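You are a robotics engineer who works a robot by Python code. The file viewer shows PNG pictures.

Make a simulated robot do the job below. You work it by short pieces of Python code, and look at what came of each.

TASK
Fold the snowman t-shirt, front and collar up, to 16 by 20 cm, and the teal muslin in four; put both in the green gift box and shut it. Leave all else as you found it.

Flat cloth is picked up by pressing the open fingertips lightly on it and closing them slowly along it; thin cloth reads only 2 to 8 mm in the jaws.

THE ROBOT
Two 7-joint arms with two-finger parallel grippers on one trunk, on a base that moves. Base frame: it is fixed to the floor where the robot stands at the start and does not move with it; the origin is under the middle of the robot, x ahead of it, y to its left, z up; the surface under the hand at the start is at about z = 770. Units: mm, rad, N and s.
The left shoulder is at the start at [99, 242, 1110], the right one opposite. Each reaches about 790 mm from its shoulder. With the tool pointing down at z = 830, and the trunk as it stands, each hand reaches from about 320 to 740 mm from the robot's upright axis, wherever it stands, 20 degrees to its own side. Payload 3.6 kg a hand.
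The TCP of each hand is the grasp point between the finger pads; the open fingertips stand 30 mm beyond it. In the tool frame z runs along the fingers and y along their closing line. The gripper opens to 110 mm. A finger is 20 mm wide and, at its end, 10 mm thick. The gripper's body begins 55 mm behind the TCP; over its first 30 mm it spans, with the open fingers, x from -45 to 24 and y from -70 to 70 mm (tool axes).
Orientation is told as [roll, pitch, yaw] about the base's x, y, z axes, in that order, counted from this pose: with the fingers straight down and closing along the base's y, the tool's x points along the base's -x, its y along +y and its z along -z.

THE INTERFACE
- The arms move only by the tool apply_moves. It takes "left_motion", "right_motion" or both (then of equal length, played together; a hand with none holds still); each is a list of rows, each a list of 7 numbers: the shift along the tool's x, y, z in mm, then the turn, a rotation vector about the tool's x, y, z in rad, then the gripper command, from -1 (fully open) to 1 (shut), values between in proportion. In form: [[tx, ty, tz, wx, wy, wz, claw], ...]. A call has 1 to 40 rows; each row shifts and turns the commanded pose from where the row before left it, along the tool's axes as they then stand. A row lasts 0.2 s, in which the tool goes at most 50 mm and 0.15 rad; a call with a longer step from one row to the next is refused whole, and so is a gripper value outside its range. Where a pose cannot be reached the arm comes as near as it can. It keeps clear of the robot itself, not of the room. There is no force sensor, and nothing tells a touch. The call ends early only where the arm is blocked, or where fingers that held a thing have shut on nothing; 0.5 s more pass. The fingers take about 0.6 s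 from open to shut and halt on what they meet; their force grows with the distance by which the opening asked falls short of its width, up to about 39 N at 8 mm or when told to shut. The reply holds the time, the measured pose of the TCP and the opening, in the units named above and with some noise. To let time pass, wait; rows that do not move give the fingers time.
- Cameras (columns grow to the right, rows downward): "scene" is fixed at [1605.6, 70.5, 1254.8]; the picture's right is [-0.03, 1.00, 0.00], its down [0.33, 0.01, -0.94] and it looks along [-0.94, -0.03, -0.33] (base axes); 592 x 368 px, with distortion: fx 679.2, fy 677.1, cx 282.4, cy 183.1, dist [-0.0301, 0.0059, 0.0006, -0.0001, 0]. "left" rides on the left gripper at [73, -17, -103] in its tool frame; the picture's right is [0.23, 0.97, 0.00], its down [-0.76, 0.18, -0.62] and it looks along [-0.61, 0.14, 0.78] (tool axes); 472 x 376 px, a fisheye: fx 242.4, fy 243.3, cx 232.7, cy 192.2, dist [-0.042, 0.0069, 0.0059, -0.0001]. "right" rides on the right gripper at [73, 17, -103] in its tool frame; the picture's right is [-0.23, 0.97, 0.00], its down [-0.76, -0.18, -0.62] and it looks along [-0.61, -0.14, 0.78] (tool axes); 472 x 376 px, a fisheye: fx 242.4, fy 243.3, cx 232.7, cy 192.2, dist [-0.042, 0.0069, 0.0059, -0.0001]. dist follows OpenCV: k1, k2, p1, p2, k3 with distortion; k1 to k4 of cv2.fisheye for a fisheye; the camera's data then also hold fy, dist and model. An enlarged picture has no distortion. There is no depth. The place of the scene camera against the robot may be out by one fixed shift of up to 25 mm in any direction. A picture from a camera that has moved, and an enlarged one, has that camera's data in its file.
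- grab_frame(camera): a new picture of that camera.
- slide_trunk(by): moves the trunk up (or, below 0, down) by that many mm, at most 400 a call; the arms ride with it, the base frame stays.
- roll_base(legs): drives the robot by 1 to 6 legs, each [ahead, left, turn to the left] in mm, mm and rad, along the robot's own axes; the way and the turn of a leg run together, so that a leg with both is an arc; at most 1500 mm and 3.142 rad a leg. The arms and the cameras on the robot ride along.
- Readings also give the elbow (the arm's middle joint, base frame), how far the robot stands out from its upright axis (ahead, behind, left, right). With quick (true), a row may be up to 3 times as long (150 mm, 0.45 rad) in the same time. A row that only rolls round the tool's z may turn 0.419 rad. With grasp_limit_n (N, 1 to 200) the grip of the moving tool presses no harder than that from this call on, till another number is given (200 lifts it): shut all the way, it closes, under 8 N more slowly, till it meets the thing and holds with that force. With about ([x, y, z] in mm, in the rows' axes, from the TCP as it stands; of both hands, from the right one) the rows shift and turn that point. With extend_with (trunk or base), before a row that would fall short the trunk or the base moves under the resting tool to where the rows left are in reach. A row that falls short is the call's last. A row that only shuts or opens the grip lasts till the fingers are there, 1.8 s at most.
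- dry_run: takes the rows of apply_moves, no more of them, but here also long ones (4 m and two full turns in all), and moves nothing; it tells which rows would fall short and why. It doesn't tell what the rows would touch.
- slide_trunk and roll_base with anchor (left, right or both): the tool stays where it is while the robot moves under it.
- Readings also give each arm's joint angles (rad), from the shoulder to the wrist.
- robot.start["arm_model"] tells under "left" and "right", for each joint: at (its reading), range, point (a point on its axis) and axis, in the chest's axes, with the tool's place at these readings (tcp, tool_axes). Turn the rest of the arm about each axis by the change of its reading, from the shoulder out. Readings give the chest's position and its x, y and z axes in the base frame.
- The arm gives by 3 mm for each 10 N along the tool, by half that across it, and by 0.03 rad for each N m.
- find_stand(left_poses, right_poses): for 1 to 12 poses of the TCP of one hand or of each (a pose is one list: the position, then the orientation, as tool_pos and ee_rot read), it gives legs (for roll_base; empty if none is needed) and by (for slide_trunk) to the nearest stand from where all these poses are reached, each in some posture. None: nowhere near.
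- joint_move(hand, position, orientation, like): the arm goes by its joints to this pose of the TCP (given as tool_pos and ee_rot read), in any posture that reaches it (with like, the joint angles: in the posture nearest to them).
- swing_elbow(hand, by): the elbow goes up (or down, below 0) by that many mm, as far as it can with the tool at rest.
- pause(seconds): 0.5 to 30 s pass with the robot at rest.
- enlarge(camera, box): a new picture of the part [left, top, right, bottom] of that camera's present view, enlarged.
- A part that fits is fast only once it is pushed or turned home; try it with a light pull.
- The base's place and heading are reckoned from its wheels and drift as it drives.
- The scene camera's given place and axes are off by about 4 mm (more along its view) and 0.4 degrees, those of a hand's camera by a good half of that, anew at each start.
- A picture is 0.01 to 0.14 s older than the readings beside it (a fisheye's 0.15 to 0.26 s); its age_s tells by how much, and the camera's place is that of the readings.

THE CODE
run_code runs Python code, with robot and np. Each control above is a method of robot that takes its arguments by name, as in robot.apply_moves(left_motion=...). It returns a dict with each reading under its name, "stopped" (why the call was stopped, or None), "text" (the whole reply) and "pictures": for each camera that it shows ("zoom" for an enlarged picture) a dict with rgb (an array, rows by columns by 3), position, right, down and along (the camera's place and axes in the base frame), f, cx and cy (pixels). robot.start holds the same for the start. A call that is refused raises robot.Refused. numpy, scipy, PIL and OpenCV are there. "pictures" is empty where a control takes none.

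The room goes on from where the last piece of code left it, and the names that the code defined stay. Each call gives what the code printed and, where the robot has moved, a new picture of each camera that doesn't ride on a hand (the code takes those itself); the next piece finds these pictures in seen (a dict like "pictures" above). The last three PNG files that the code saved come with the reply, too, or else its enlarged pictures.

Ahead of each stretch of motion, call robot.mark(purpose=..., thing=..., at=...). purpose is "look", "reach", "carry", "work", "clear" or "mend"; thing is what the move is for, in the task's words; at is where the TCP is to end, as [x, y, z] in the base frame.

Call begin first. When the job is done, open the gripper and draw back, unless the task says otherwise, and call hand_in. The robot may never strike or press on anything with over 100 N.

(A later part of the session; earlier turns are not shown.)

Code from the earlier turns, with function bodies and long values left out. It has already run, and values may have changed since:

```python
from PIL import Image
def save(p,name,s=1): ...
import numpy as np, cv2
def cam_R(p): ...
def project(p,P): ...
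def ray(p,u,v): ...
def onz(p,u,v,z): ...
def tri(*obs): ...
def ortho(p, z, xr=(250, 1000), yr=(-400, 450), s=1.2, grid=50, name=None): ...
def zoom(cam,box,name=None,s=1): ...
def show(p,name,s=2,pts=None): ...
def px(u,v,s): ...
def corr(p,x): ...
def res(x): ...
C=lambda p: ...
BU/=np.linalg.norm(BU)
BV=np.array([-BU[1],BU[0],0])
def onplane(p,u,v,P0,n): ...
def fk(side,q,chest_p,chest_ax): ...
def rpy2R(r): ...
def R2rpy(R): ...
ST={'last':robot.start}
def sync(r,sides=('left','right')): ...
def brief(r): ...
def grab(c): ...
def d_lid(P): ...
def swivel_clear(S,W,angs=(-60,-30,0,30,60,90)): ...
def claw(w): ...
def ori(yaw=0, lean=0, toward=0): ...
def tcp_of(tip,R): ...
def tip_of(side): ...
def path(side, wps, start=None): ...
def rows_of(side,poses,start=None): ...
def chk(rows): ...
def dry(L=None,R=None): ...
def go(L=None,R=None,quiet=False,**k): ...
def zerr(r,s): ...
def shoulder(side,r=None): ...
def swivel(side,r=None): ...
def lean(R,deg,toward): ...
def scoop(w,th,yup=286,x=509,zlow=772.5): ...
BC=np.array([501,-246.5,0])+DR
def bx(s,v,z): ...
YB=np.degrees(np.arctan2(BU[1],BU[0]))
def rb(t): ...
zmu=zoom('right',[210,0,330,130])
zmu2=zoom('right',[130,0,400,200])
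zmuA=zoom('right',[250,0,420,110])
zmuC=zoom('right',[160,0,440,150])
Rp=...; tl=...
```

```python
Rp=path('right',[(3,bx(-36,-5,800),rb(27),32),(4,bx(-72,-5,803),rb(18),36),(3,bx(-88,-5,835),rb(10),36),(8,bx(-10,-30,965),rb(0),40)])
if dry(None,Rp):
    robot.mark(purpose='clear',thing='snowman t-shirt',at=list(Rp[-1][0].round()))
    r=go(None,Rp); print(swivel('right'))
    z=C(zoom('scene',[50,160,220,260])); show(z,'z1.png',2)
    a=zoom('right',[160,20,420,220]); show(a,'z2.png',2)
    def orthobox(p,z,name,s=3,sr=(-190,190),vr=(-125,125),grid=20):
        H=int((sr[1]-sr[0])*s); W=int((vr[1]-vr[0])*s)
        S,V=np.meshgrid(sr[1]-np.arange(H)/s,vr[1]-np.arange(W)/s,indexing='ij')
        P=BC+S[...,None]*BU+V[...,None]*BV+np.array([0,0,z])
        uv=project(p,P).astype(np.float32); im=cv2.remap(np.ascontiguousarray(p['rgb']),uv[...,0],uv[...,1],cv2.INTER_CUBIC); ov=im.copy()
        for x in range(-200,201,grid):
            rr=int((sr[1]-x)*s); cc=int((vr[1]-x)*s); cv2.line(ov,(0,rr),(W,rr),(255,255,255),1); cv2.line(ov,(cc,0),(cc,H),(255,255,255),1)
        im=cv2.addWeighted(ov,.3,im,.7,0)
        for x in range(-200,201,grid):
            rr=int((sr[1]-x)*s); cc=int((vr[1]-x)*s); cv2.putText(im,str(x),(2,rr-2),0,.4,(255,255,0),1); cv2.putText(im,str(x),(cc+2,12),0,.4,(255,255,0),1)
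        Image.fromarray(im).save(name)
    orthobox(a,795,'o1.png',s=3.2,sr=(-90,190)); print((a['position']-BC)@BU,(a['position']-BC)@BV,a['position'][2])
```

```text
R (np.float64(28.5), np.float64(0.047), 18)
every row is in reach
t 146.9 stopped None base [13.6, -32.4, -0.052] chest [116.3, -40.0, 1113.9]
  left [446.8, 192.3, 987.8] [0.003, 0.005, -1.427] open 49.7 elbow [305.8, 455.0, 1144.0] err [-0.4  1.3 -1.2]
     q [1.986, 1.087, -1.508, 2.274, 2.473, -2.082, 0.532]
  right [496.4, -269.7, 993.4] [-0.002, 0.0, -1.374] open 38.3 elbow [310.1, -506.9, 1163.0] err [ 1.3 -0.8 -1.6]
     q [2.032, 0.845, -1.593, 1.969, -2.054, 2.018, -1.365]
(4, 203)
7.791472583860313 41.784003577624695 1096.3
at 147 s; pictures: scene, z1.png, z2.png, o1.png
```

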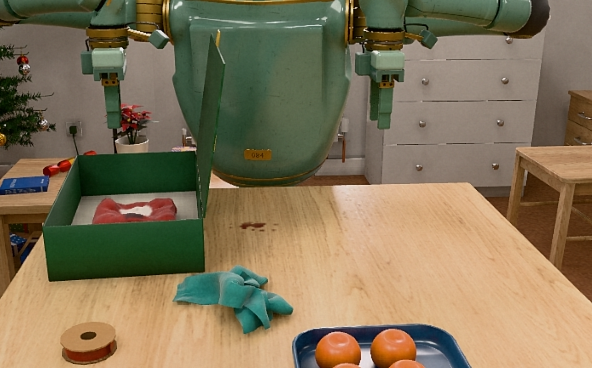

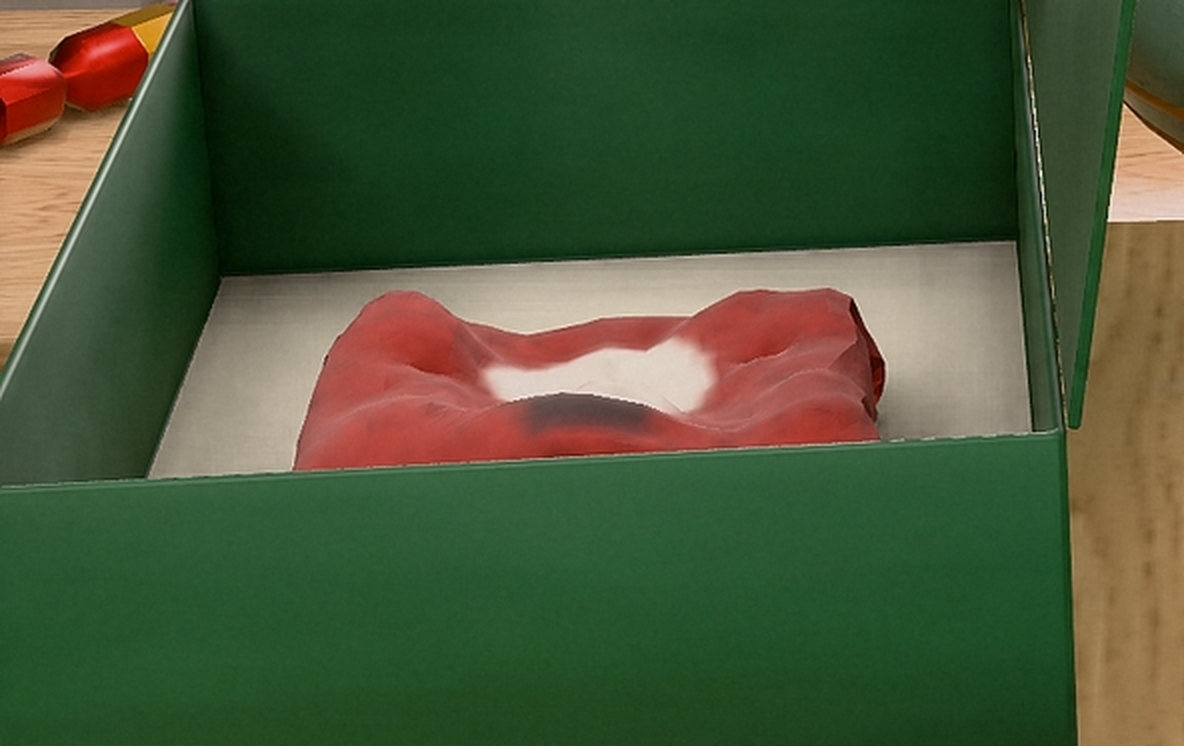

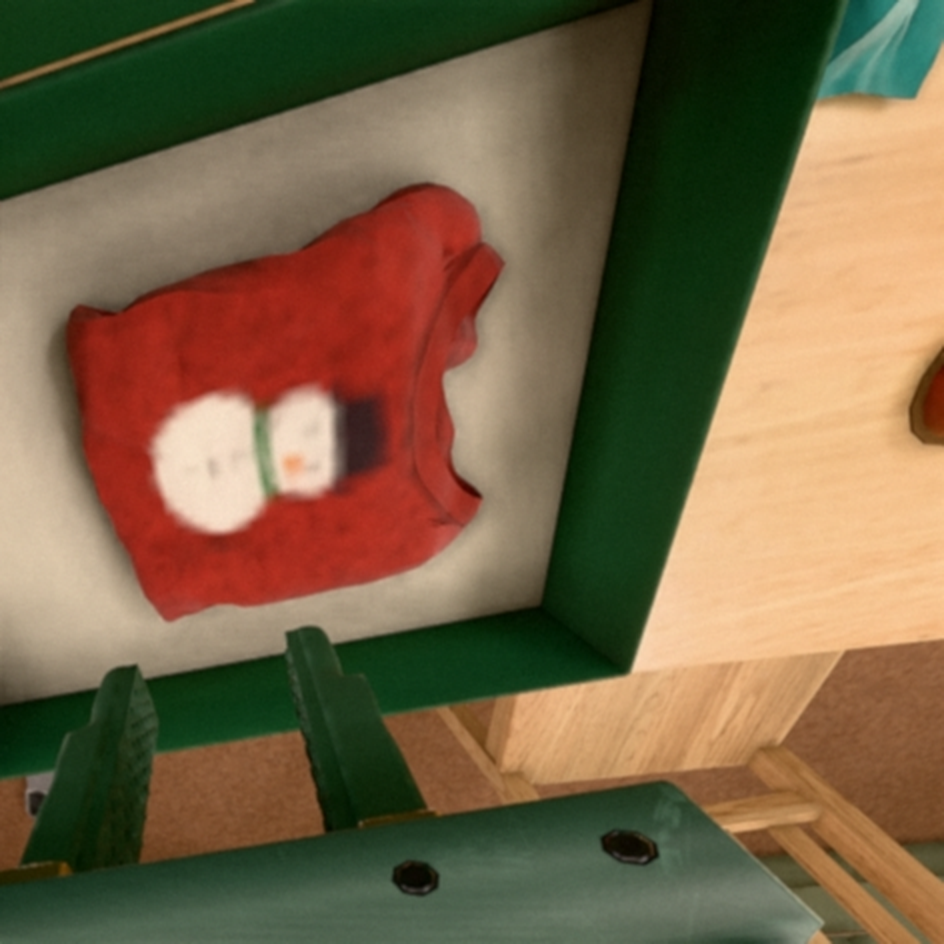

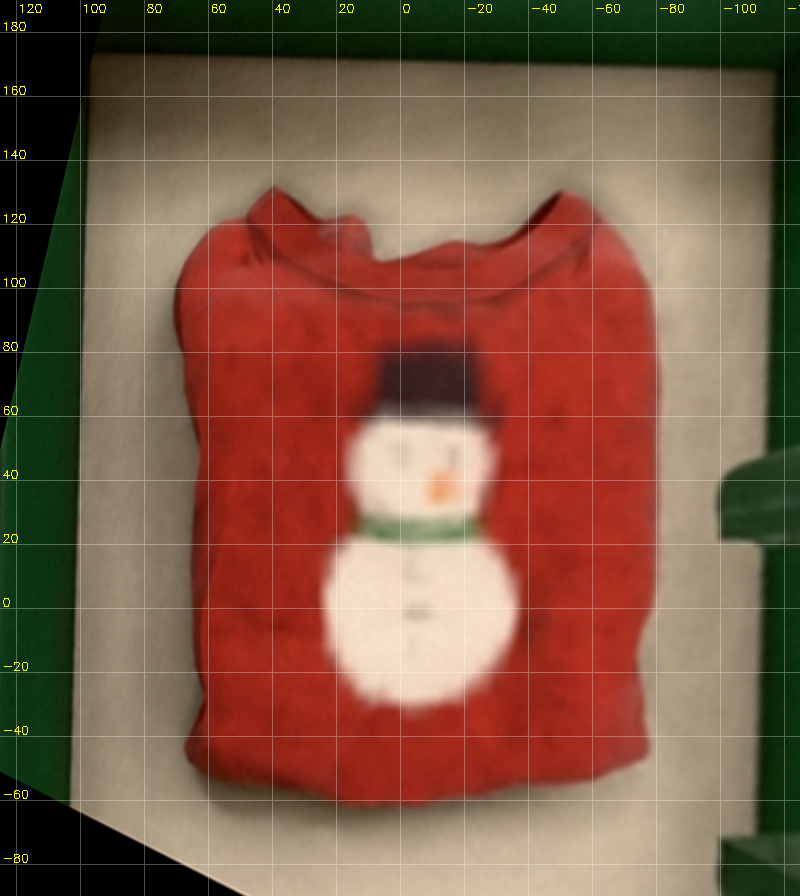

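```python
RP=ori(-180+YB)
Rp=path('right',[(7,bx(-62,-16,900),ori(-140),60),(5,bx(-82,-7,825),RP,70),(4,bx(-82,-6,782),RP,70),(8,bx(-31,-6,782),RP,70),(2,bx(-42,-6,790),RP,70),(7,bx(-50,-20,950),RP,70)])
if dry(None,Rp):
    robot.mark(purpose='work',thing='snowman t-shirt',at=list(Rp[23][0].round()))
    r=go(None,Rp); print(swivel('right'))
    z=C(zoom('scene',[50,160,220,260])); show(z,'z1.png',1.6)
    a=zoom('right',[80,0,400,200]); show(a,'z2.png',1.6)
    orthobox(a,795,'o1.png',s=3.2,sr=(-90,190)); print((a['position']-BC)@BU,(a['position']-BC)@BV,a['position'][2])
```

```text
R (np.float64(35.8), np.float64(0.153), 33)
every row is in reach
Traceback (most recent call last):
  File "code55", line 6, in <module>
    r=go(None,Rp); print(swivel('right'))
  File "code12", line 38, in go
    r=robot.apply_moves(**kw,**k)
Refused: row 1 steps farther than a row can; nothing moved
at 147 s; pictures: scene
```

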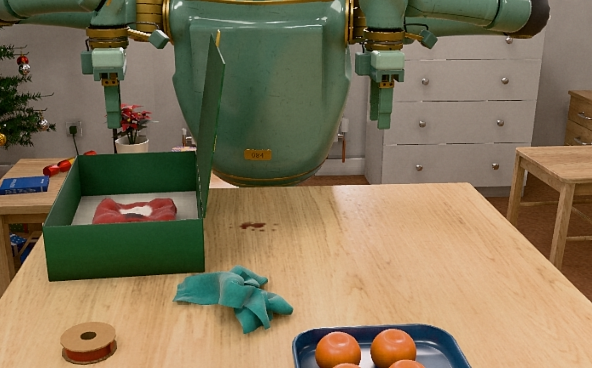

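```python
Rp=path('right',[(8,bx(-62,-16,900),ori(-140),60),(5,bx(-82,-7,825),RP,70),(4,bx(-82,-6,782),RP,70),(8,bx(-31,-6,782),RP,70),(2,bx(-42,-6,790),RP,70),(7,bx(-50,-20,950),RP,70)])
if dry(None,Rp):
    robot.mark(purpose='work',thing='snowman t-shirt',at=list(Rp[24][0].round()))
    r=go(None,Rp); print(swivel('right'))
    z=C(zoom('scene',[50,160,220,260])); show(z,'z1.png',1.6)
    a=zoom('right',[80,0,400,200]); show(a,'z2.png',1.6)
    orthobox(a,795,'o1.png',s=3.2,sr=(-90,190)); print((a['position']-BC)@BU,(a['position']-BC)@BV,a['position'][2])
```

```text
R (np.float64(35.8), np.float64(0.134), 34)
every row is in reach
t 154.2 stopped None base [13.5, -32.4, -0.052] chest [116.3, -39.9, 1113.9]
  left [446.8, 192.4, 987.6] [0.003, 0.007, -1.428] open 49.7 elbow [305.8, 455.0, 1144.0] err [-0.4  1.4 -1.4]
     q [1.984, 1.087, -1.508, 2.274, 2.473, -2.082, 0.532]
  right [453.8, -268.1, 980.0] [0.002, 0.004, -2.943] open 68.3 elbow [300.2, -521.0, 1121.9] err [-0.1 -1.1  0. ]
     q [1.824, 0.909, -1.367, 2.154, -2.208, 2.168, 0.248]
(-5, 193)
21.88469432770219 -38.266175066016714 1083.2
at 154 s; pictures: scene, z1.png, z2.png, o1.png
```

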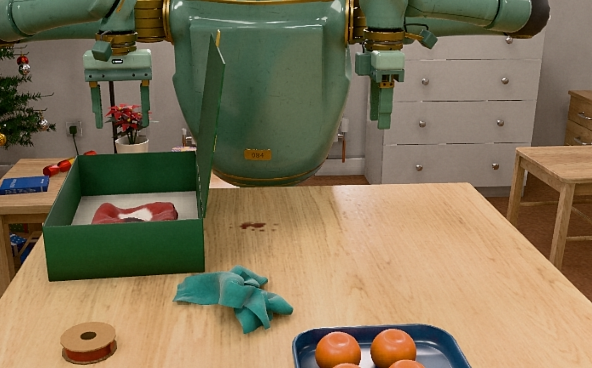

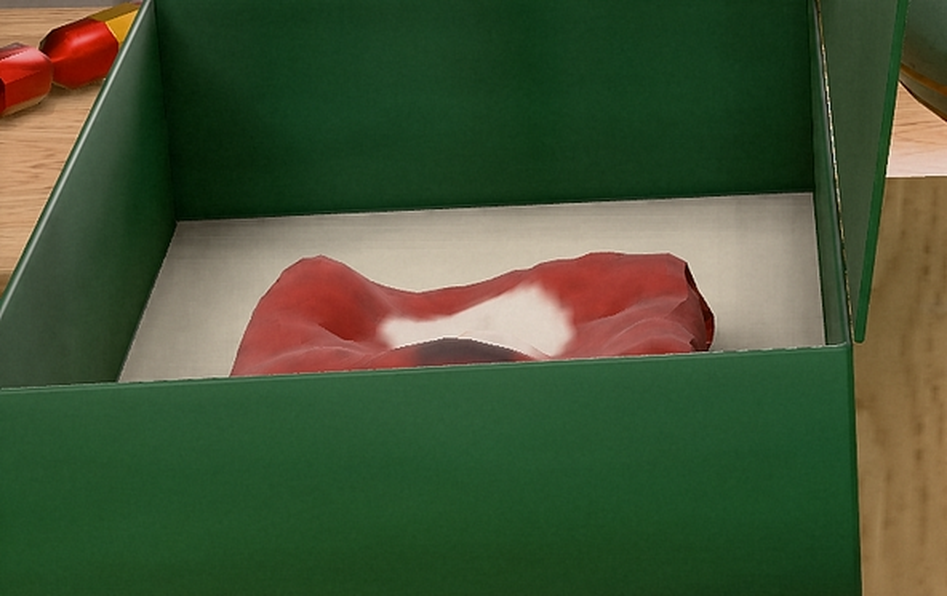

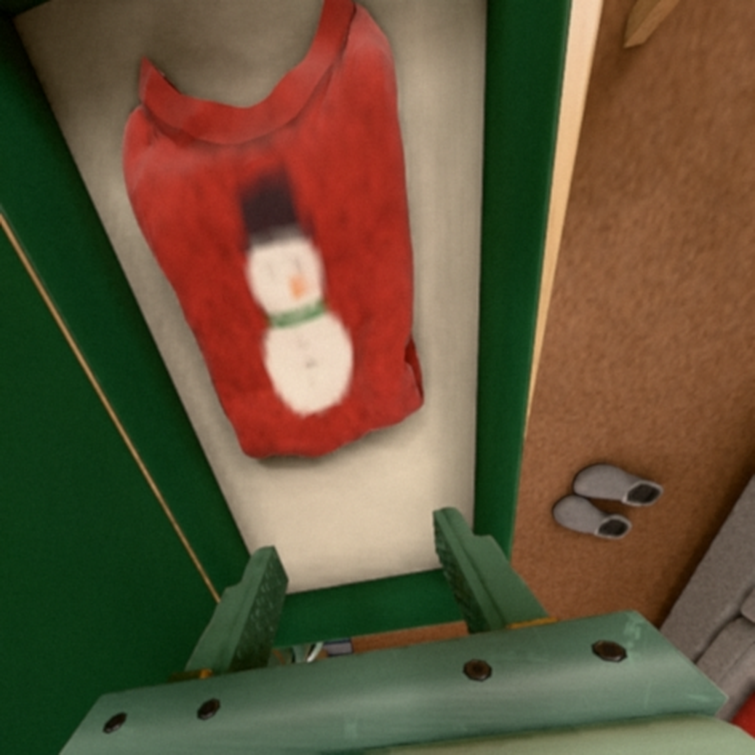

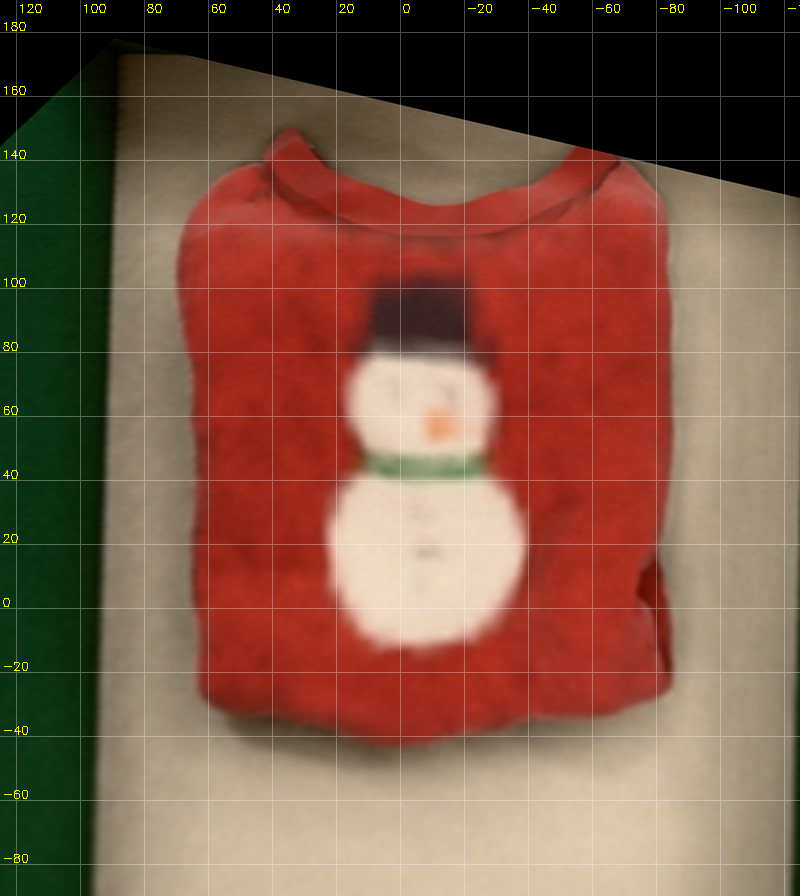

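```python
show(zmuA,'z1.png',2)
ortho(zmuC,785,(640,900),(-160,100),3.6,grid=20,name='o1.png')
zm1=C(zoom('scene',[205,258,303,340])); show(zm1,'z2.png',2)
```

```text
at 154 s; pictures: z1.png, o1.png, z2.png
```

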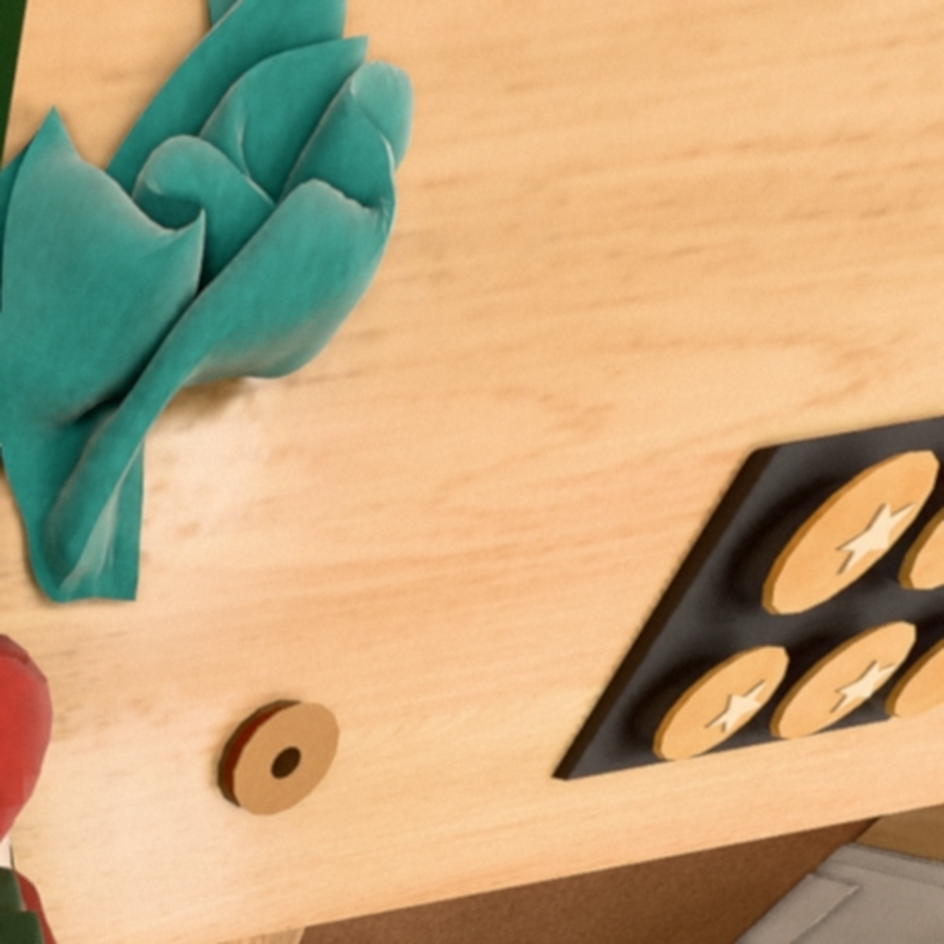

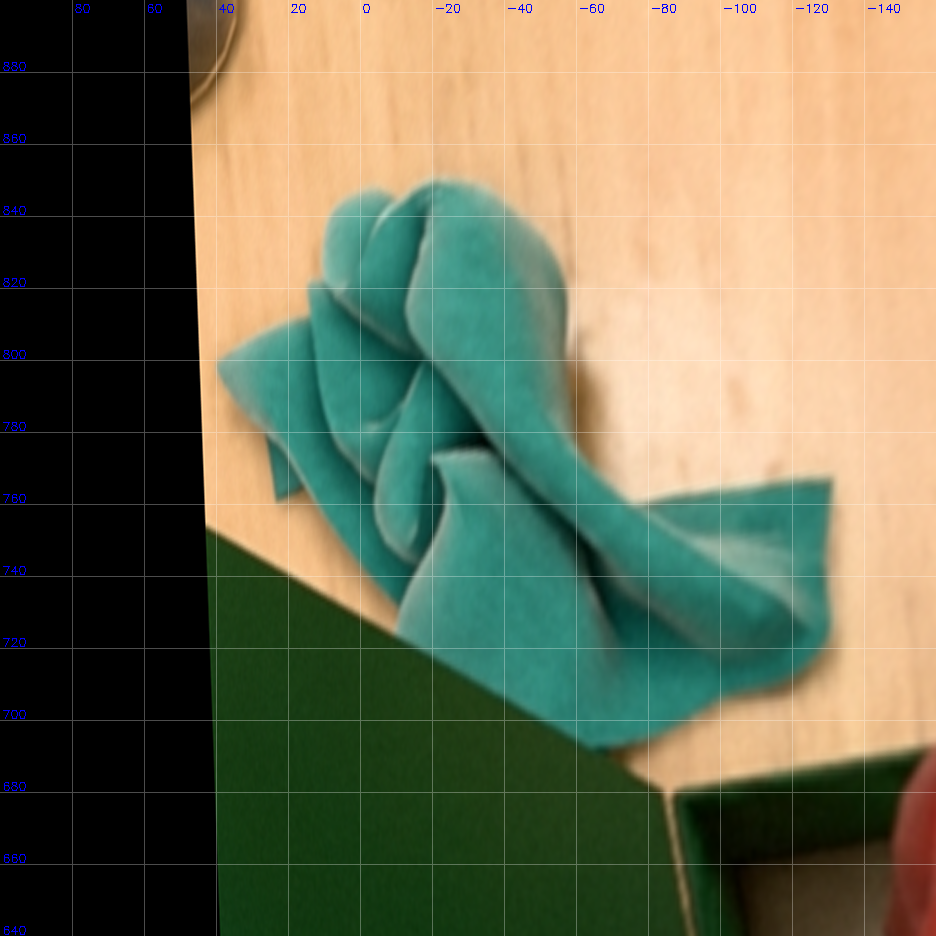

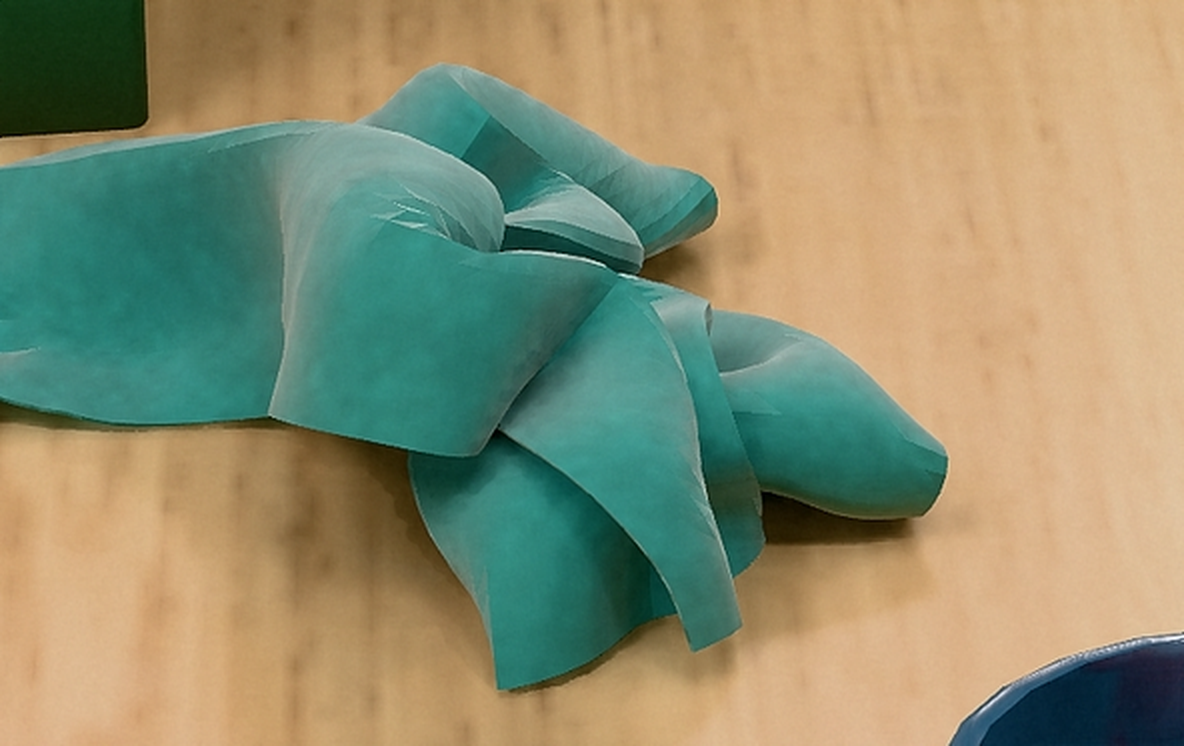

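```python
def leg_to(x,y,h,frm=None):
    x0,y0,h0=frm or ST['last']['robot x, y, heading']; dh=h-h0; m=h0+dh/2
    k=1 if abs(dh)<1e-6 else (dh/2)/np.sin(dh/2)
    dx,dy=x-x0,y-y0
    return [float(k*(dx*np.cos(m)+dy*np.sin(m))),float(k*(-dx*np.sin(m)+dy*np.cos(m))),float(dh)]
robot.mark(purpose='reach',thing='teal muslin',at=[746,-103,798])
r=robot.roll_base(legs=[leg_to(20,-55,-0.42)],anchor='left'); brief(r); sync(r)
def rel(a,l,z,r=None):
    x,y,h=(r or ST['last'])['robot x, y, heading']; return np.array([x+a*np.cos(h)-l*np.sin(h),y+a*np.sin(h)+l*np.cos(h),z])
RM=ori(-90,30,90)
Lp=path('left',[(10,(640,110,920),ori(-88,14,95),40),(10,(742,-50,875),RM,36),(5,(746,-100,830),RM,34)])
Rp=path('right',[(12,rel(375,-280,960),ori(-160),50),(13,rel(320,-345,965),ori(-130),50)])
dry(Lp+path('left',[(5,(746,-115,776),RM,34)],start=Lp[-1]),Rp+[Rp[-1]]*5)
print([int(d_lid(np.array([p,p-80*R[:,2],p-192*R[:,2]])).min()) for p,R,g in Lp])
```

```text
t 157.7 stopped None base [14.0, -56.8, -0.421] chest [113.6, -99.9, 1113.9]
  left [446.0, 190.8, 988.1] [0.002, 0.009, -1.428] open 49.7 elbow [268.0, 430.1, 1099.0] err [-1.2 -0.2 -0.9]
     q [2.007, 1.89, -1.407, 2.524, 2.662, -2.306, 0.496]
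  right [347.2, -434.0, 978.8] [0.002, 0.001, 2.972] open 68.3 elbow [113.1, -615.1, 1122.1] err [-106.7 -167.    -1.2]
     q [1.822, 0.908, -1.368, 2.154, -2.21, 2.166, 0.25]
L (np.float64(24.1), np.float64(0.028), 30)
R (np.float64(10.5), np.float64(0.043), 30)
every row is in reach
[268, 261, 253, 246, 237, 228, 218, 207, 196, 185, 175, 162, 150, 138, 127, 117, 110, 105, 101, 98, 95, 93, 92, 91, 91]
at 158 s; pictures: scene
```

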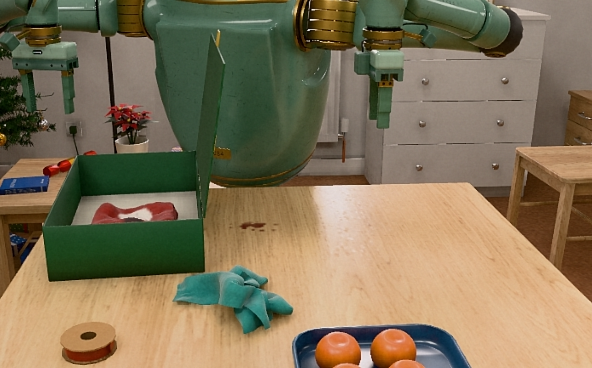

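```python
robot.mark(purpose='reach',thing='teal muslin',at=[746,-103,798])
r=go(Lp[:22],Rp[:22]); print(swivel('left'))
b=zoom('left',[110,40,360,240]); show(b,'z1.png',1.8); ortho(b,776,(640,860),(-200,20),4,grid=20,name='o1.png')
z=C(zoom('scene',[150,130,350,340])); show(z,'z2.png',1.8); print(tip_of('left'))
```

```text
t 163.5 stopped None base [14.0, -56.8, -0.421] chest [113.0, -99.7, 1114.9]
  left [743.4, -58.0, 886.6] [-0.005, -0.524, -1.571] open 34.8 elbow [500.9, 230.0, 1086.0] err [-1.  -0.6  0.9]
     q [1.677, 0.859, -1.539, 1.229, 2.288, -1.325, -0.522]
  right [177.8, -494.7, 993.8] [0.003, -0.003, -2.388] open 51.3 elbow [-95.0, -613.9, 1120.9] err [-1.7 -1.  -0.6]
     q [1.972, 1.581, -1.377, 2.548, -2.063, 2.21, -0.962]
(2, 131)
[744.38358672 -72.4        859.71384615]
at 163 s; pictures: scene, z1.png, o1.png, z2.png
```

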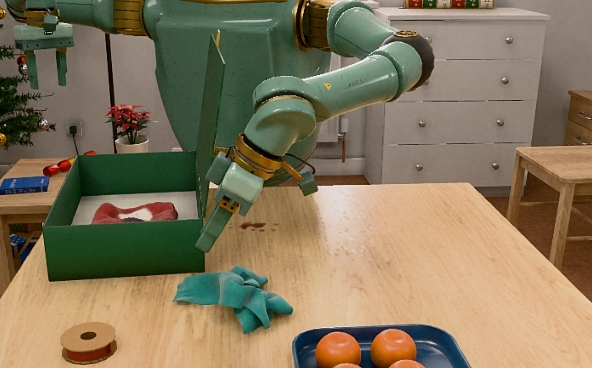

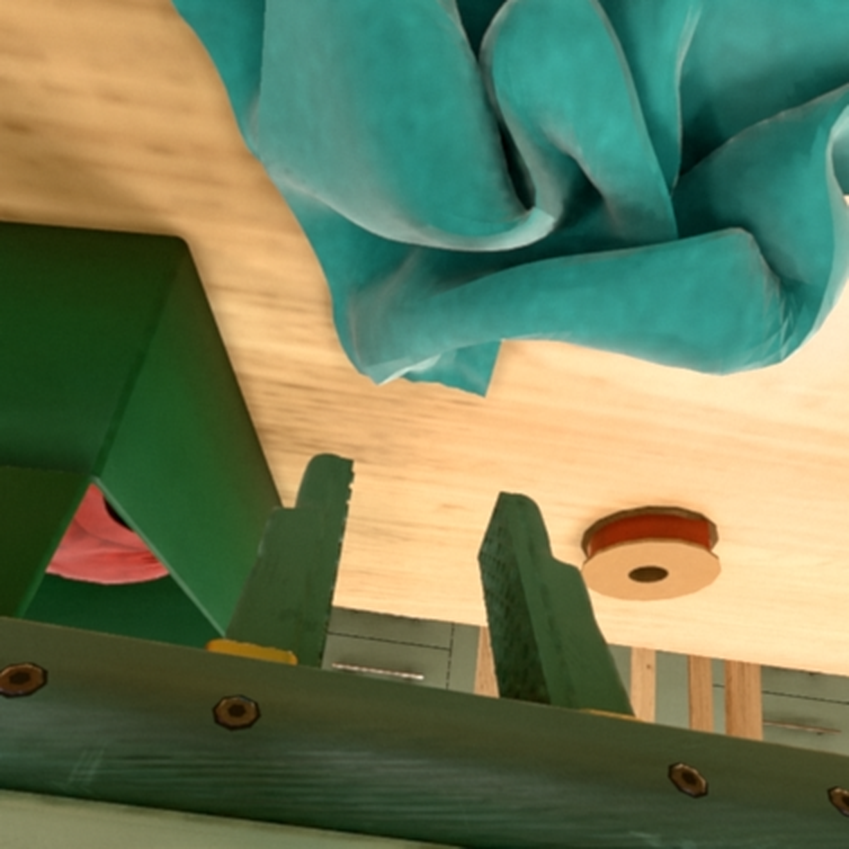

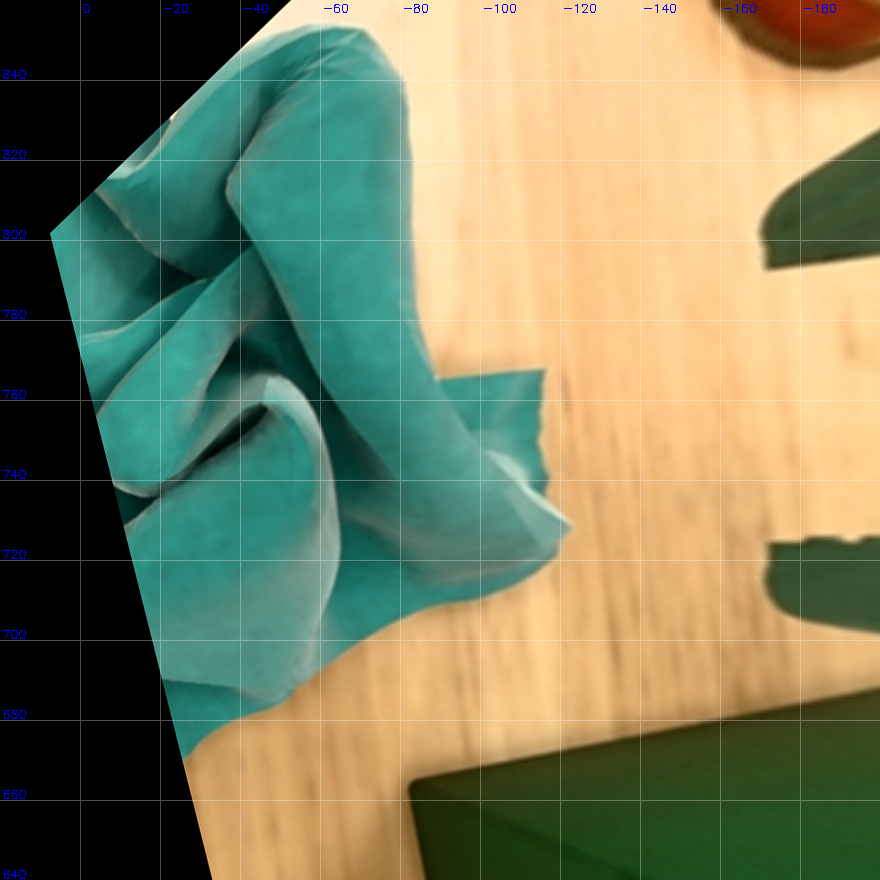

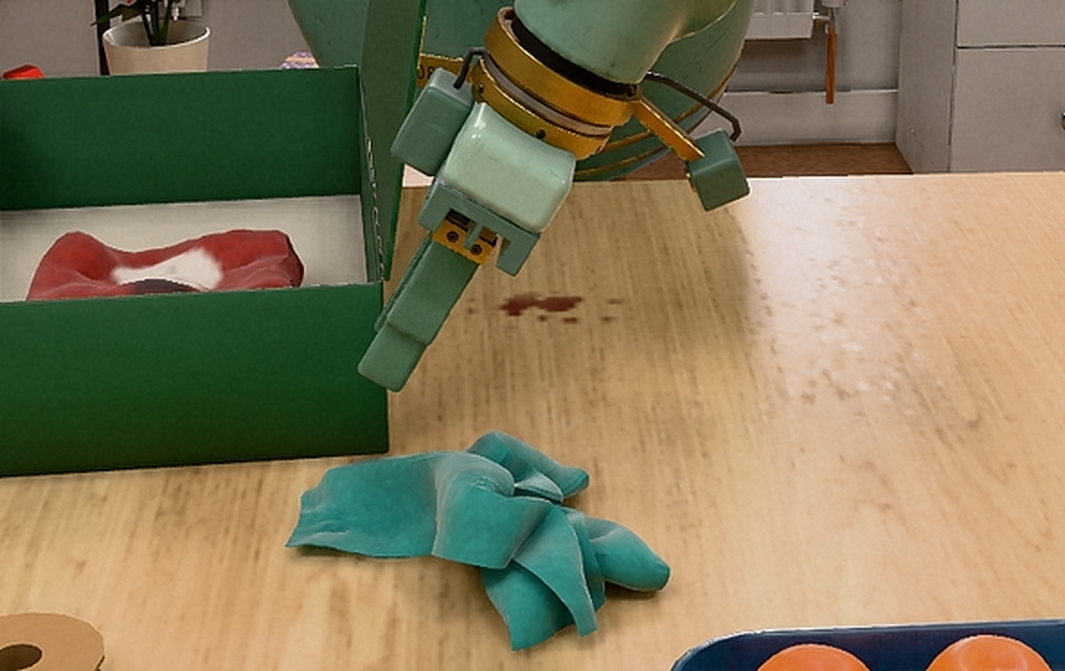

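```python
Lp=path('left',[(5,(749,-110,806),RM,34),(4,(749,-112,775.5),RM,34)])
if dry(Lp):
    r=go(Lp); print(swivel('left'))
    b=zoom('left',[130,70,330,230]); show(b,'z1.png',1.6)
    z=C(zoom('scene',[150,230,300,340])); show(z,'z2.png',1.8)
```

```text
L (np.float64(16.5), np.float64(0.0), 9)
every row is in reach
t 165.7 stopped None base [14.0, -56.8, -0.421] chest [112.6, -99.9, 1114.5]
  left [748.3, -98.5, 803.9] [0.002, -0.526, -1.573] open 34.8 elbow [509.0, 180.9, 1046.9] err [-0.7 -1.5  2.4]
     q [1.546, 0.688, -1.564, 1.033, 2.232, -1.157, -0.663]
  right [177.9, -494.6, 993.6] [0.005, -0.003, -2.388] open 51.3 elbow [-94.0, -614.0, 1119.9] err [-1.6 -0.9 -0.8]
     q [1.974, 1.58, -1.377, 2.548, -2.063, 2.21, -0.958]
(4, 109)
at 166 s; pictures: scene, z1.png, z2.png
```

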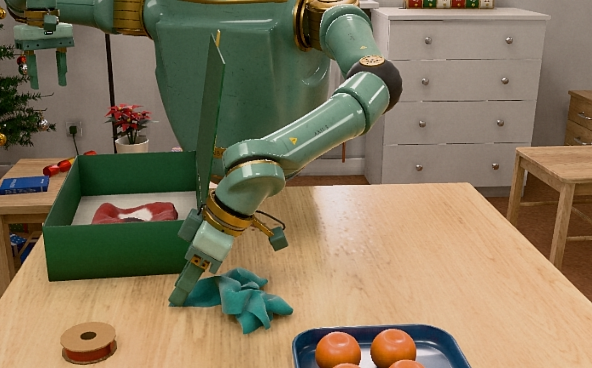

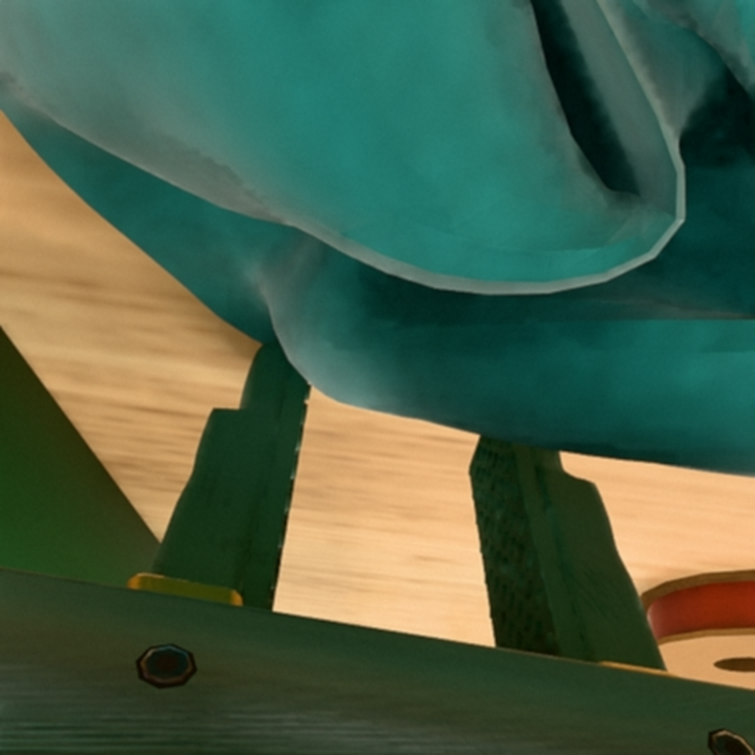

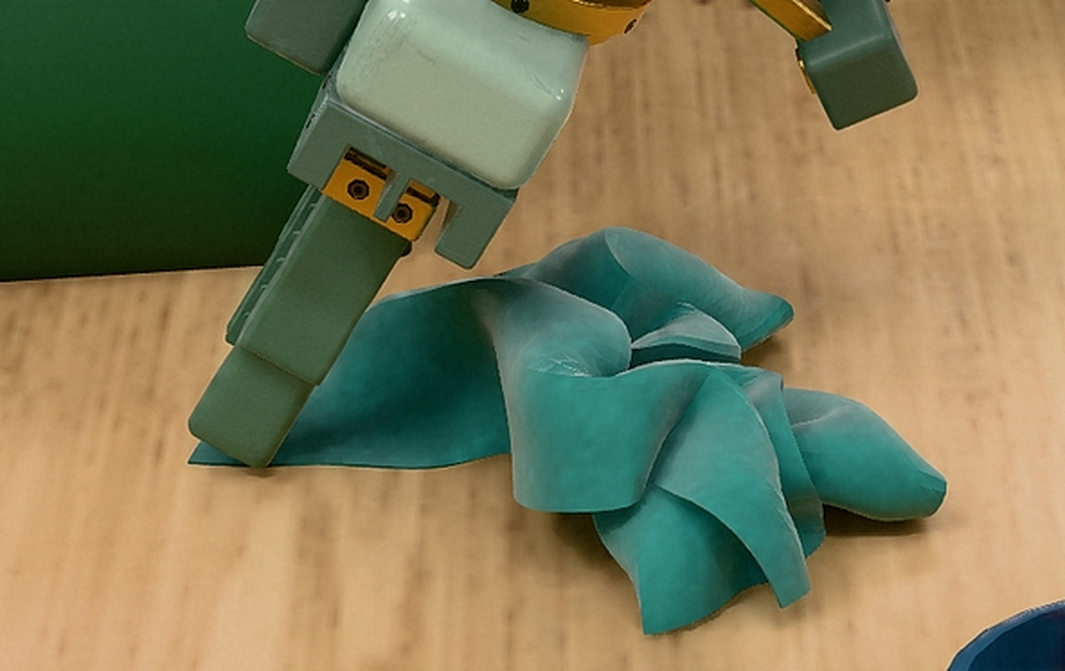

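```python
robot.mark(purpose='work',thing='teal muslin',at=[745,-50,890])
r=go(path('left',[(7,(747,-112,775.5),RM,0),(3,None,None,0)]),quiet=True); print(r['left_opening'])
if r['left_opening']>0.8:
    r=go(path('left',[(3,(747,-108,795),RM,0),(6,(742,-62,865),RM,0)]))
b=zoom('left',[130,70,330,230]); show(b,'z1.png',1.6)
z=C(zoom('scene',[150,200,320,340])); show(z,'z2.png',1.8)
```

```text
1.9
t 170.9 stopped None base [14.0, -56.8, -0.421] chest [113.5, -100.0, 1113.5]
  left [740.7, -48.3, 891.9] [-0.002, -0.525, -1.571] open 1.9 elbow [498.0, 240.0, 1090.9] err [-1.3 -1.3  0.9]
     q [1.707, 0.897, -1.566, 1.269, 2.302, -1.318, -0.522]
  right [178.6, -494.6, 993.4] [0.005, -0.003, -2.388] open 51.3 elbow [-94.0, -614.0, 1119.9] err [-0.9 -0.9 -1. ]
     q [1.976, 1.58, -1.374, 2.548, -2.061, 2.213, -0.96]
at 171 s; pictures: scene, z1.png, z2.png
```

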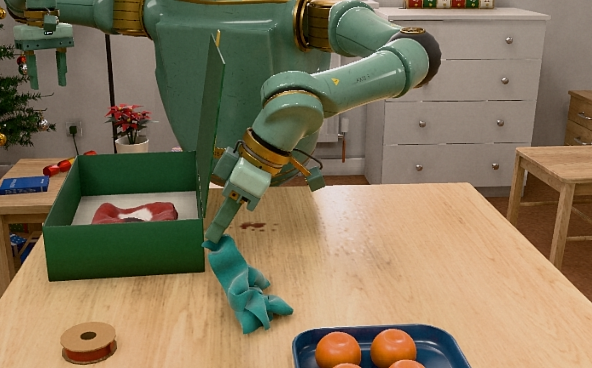

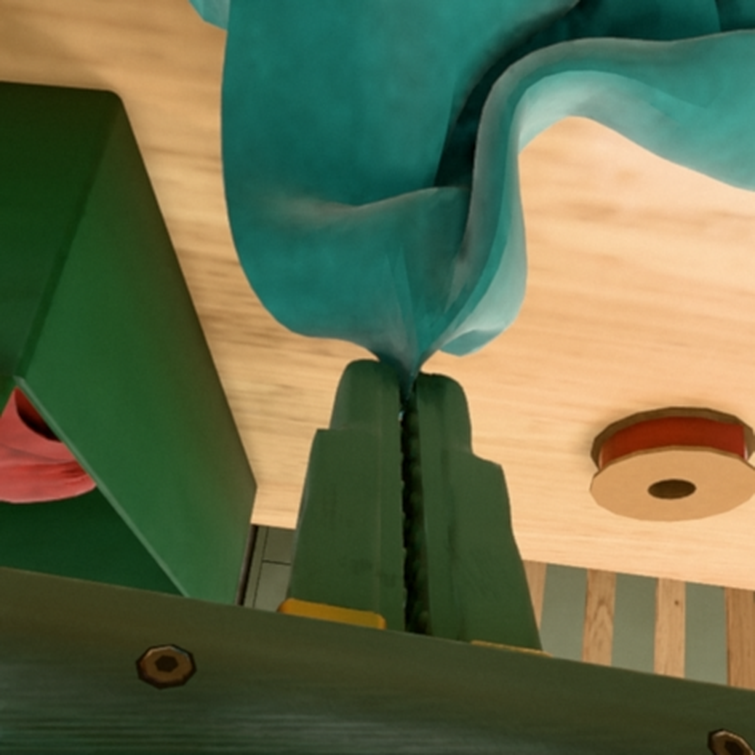

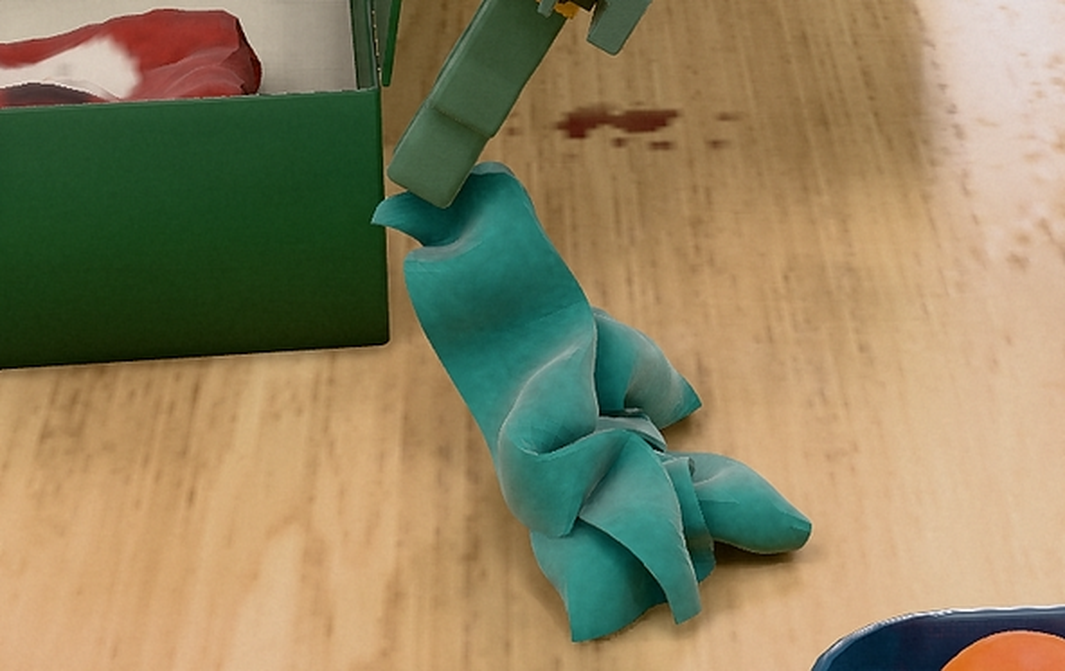

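```python
Lp=path('left',[(8,(735,15,1000),ori(-65,36,115),0),(8,(665,120,1125),ori(-35,45,145),0),(7,(590,200,1195),ori(-15,50,165),0)])
if dry(Lp):
    robot.mark(purpose='work',thing='teal muslin',at=list(Lp[-1][0].round()))
    r=go(Lp); print(swivel('left'))
    b=zoom('left',[100,0,380,230]); show(b,'z1.png',1.6)
    z=C(zoom('scene',[270,0,480,260])); show(z,'z2.png',2.4)
```

```text
L (np.float64(23.8), np.float64(0.068), 23)
every row is in reach
t 176.0 stopped None base [14.0, -56.8, -0.421] chest [112.4, -99.7, 1115.5]
  left [566.9, 204.2, 1213.2] [0.009, -0.88, -0.267] open 1.9 elbow [317.9, 416.0, 1113.0] err [-0.9 -1.7 -1.1]
     q [2.396, 1.7, -1.14, 2.204, 2.316, -2.142, 1.342]
  right [178.5, -494.5, 993.4] [0.005, -0.003, -2.388] open 51.3 elbow [-94.0, -613.9, 1120.9] err [-1.  -0.8 -1. ]
     q [1.969, 1.578, -1.381, 2.548, -2.065, 2.204, -0.956]
(-38, 389)
at 176 s; pictures: scene, z1.png, z2.png
```

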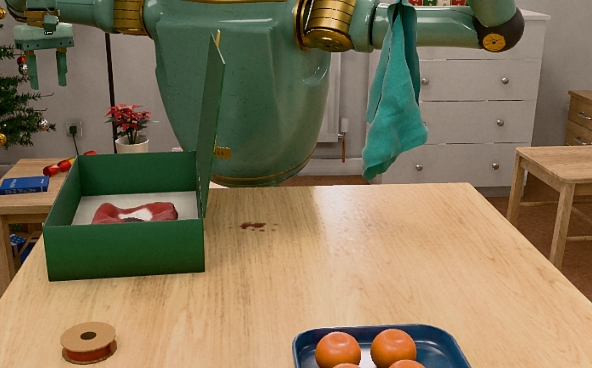

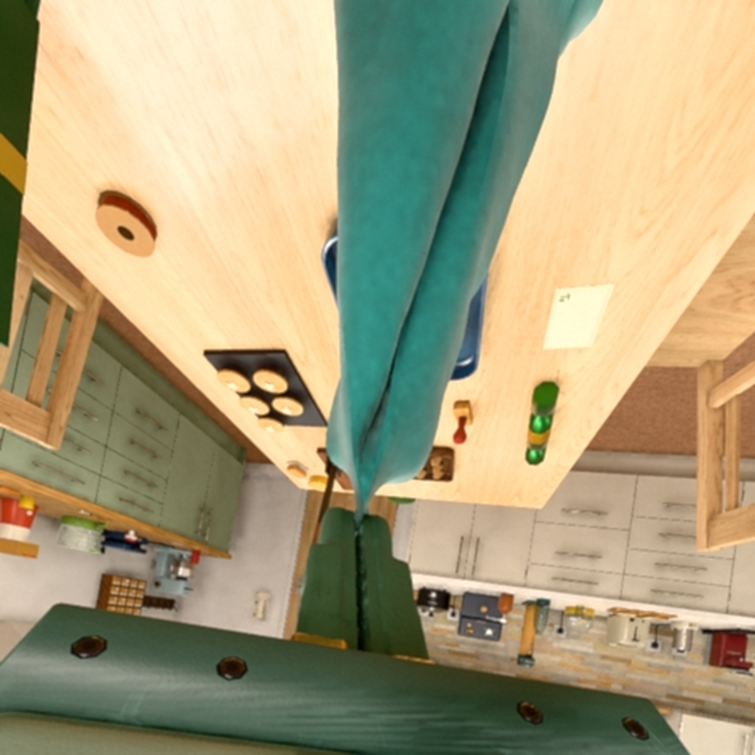

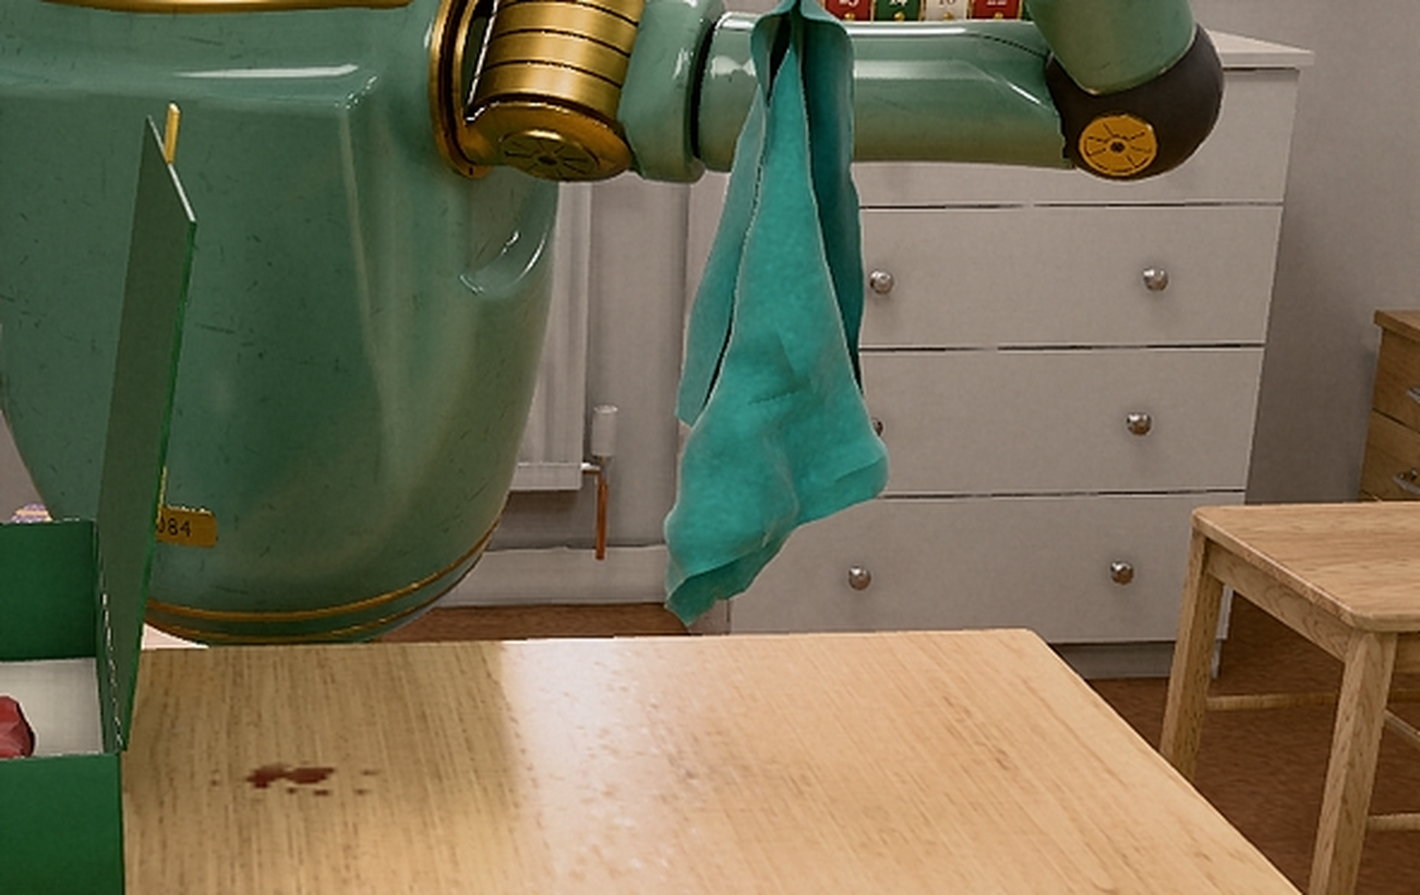

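```python
zA=C(zoom('scene',[340,85,450,195])); show(zA,'z1.png',2.4)
zB=C(zoom('scene',[345,0,455,105])); show(zB,'z2.png',2.2)
b=zoom('left',[120,0,400,90]); show(b,'z3.png',2)
P0=np.array([590,0,0.]); ex=np.array([1.,0,0])
for n,uv in dict(top=(795,0),bot=(690,625),l=(678,415),r=(886,470)).items(): print(n,onplane(z,*px(*uv,2.4),P0,ex).round())
```

```text
top [ 590.  195. 1180.]
bot [590. 164. 897.]
l [590. 153. 998.]
r [590. 249. 974.]
at 179 s; pictures: z1.png, z2.png, z3.png
```

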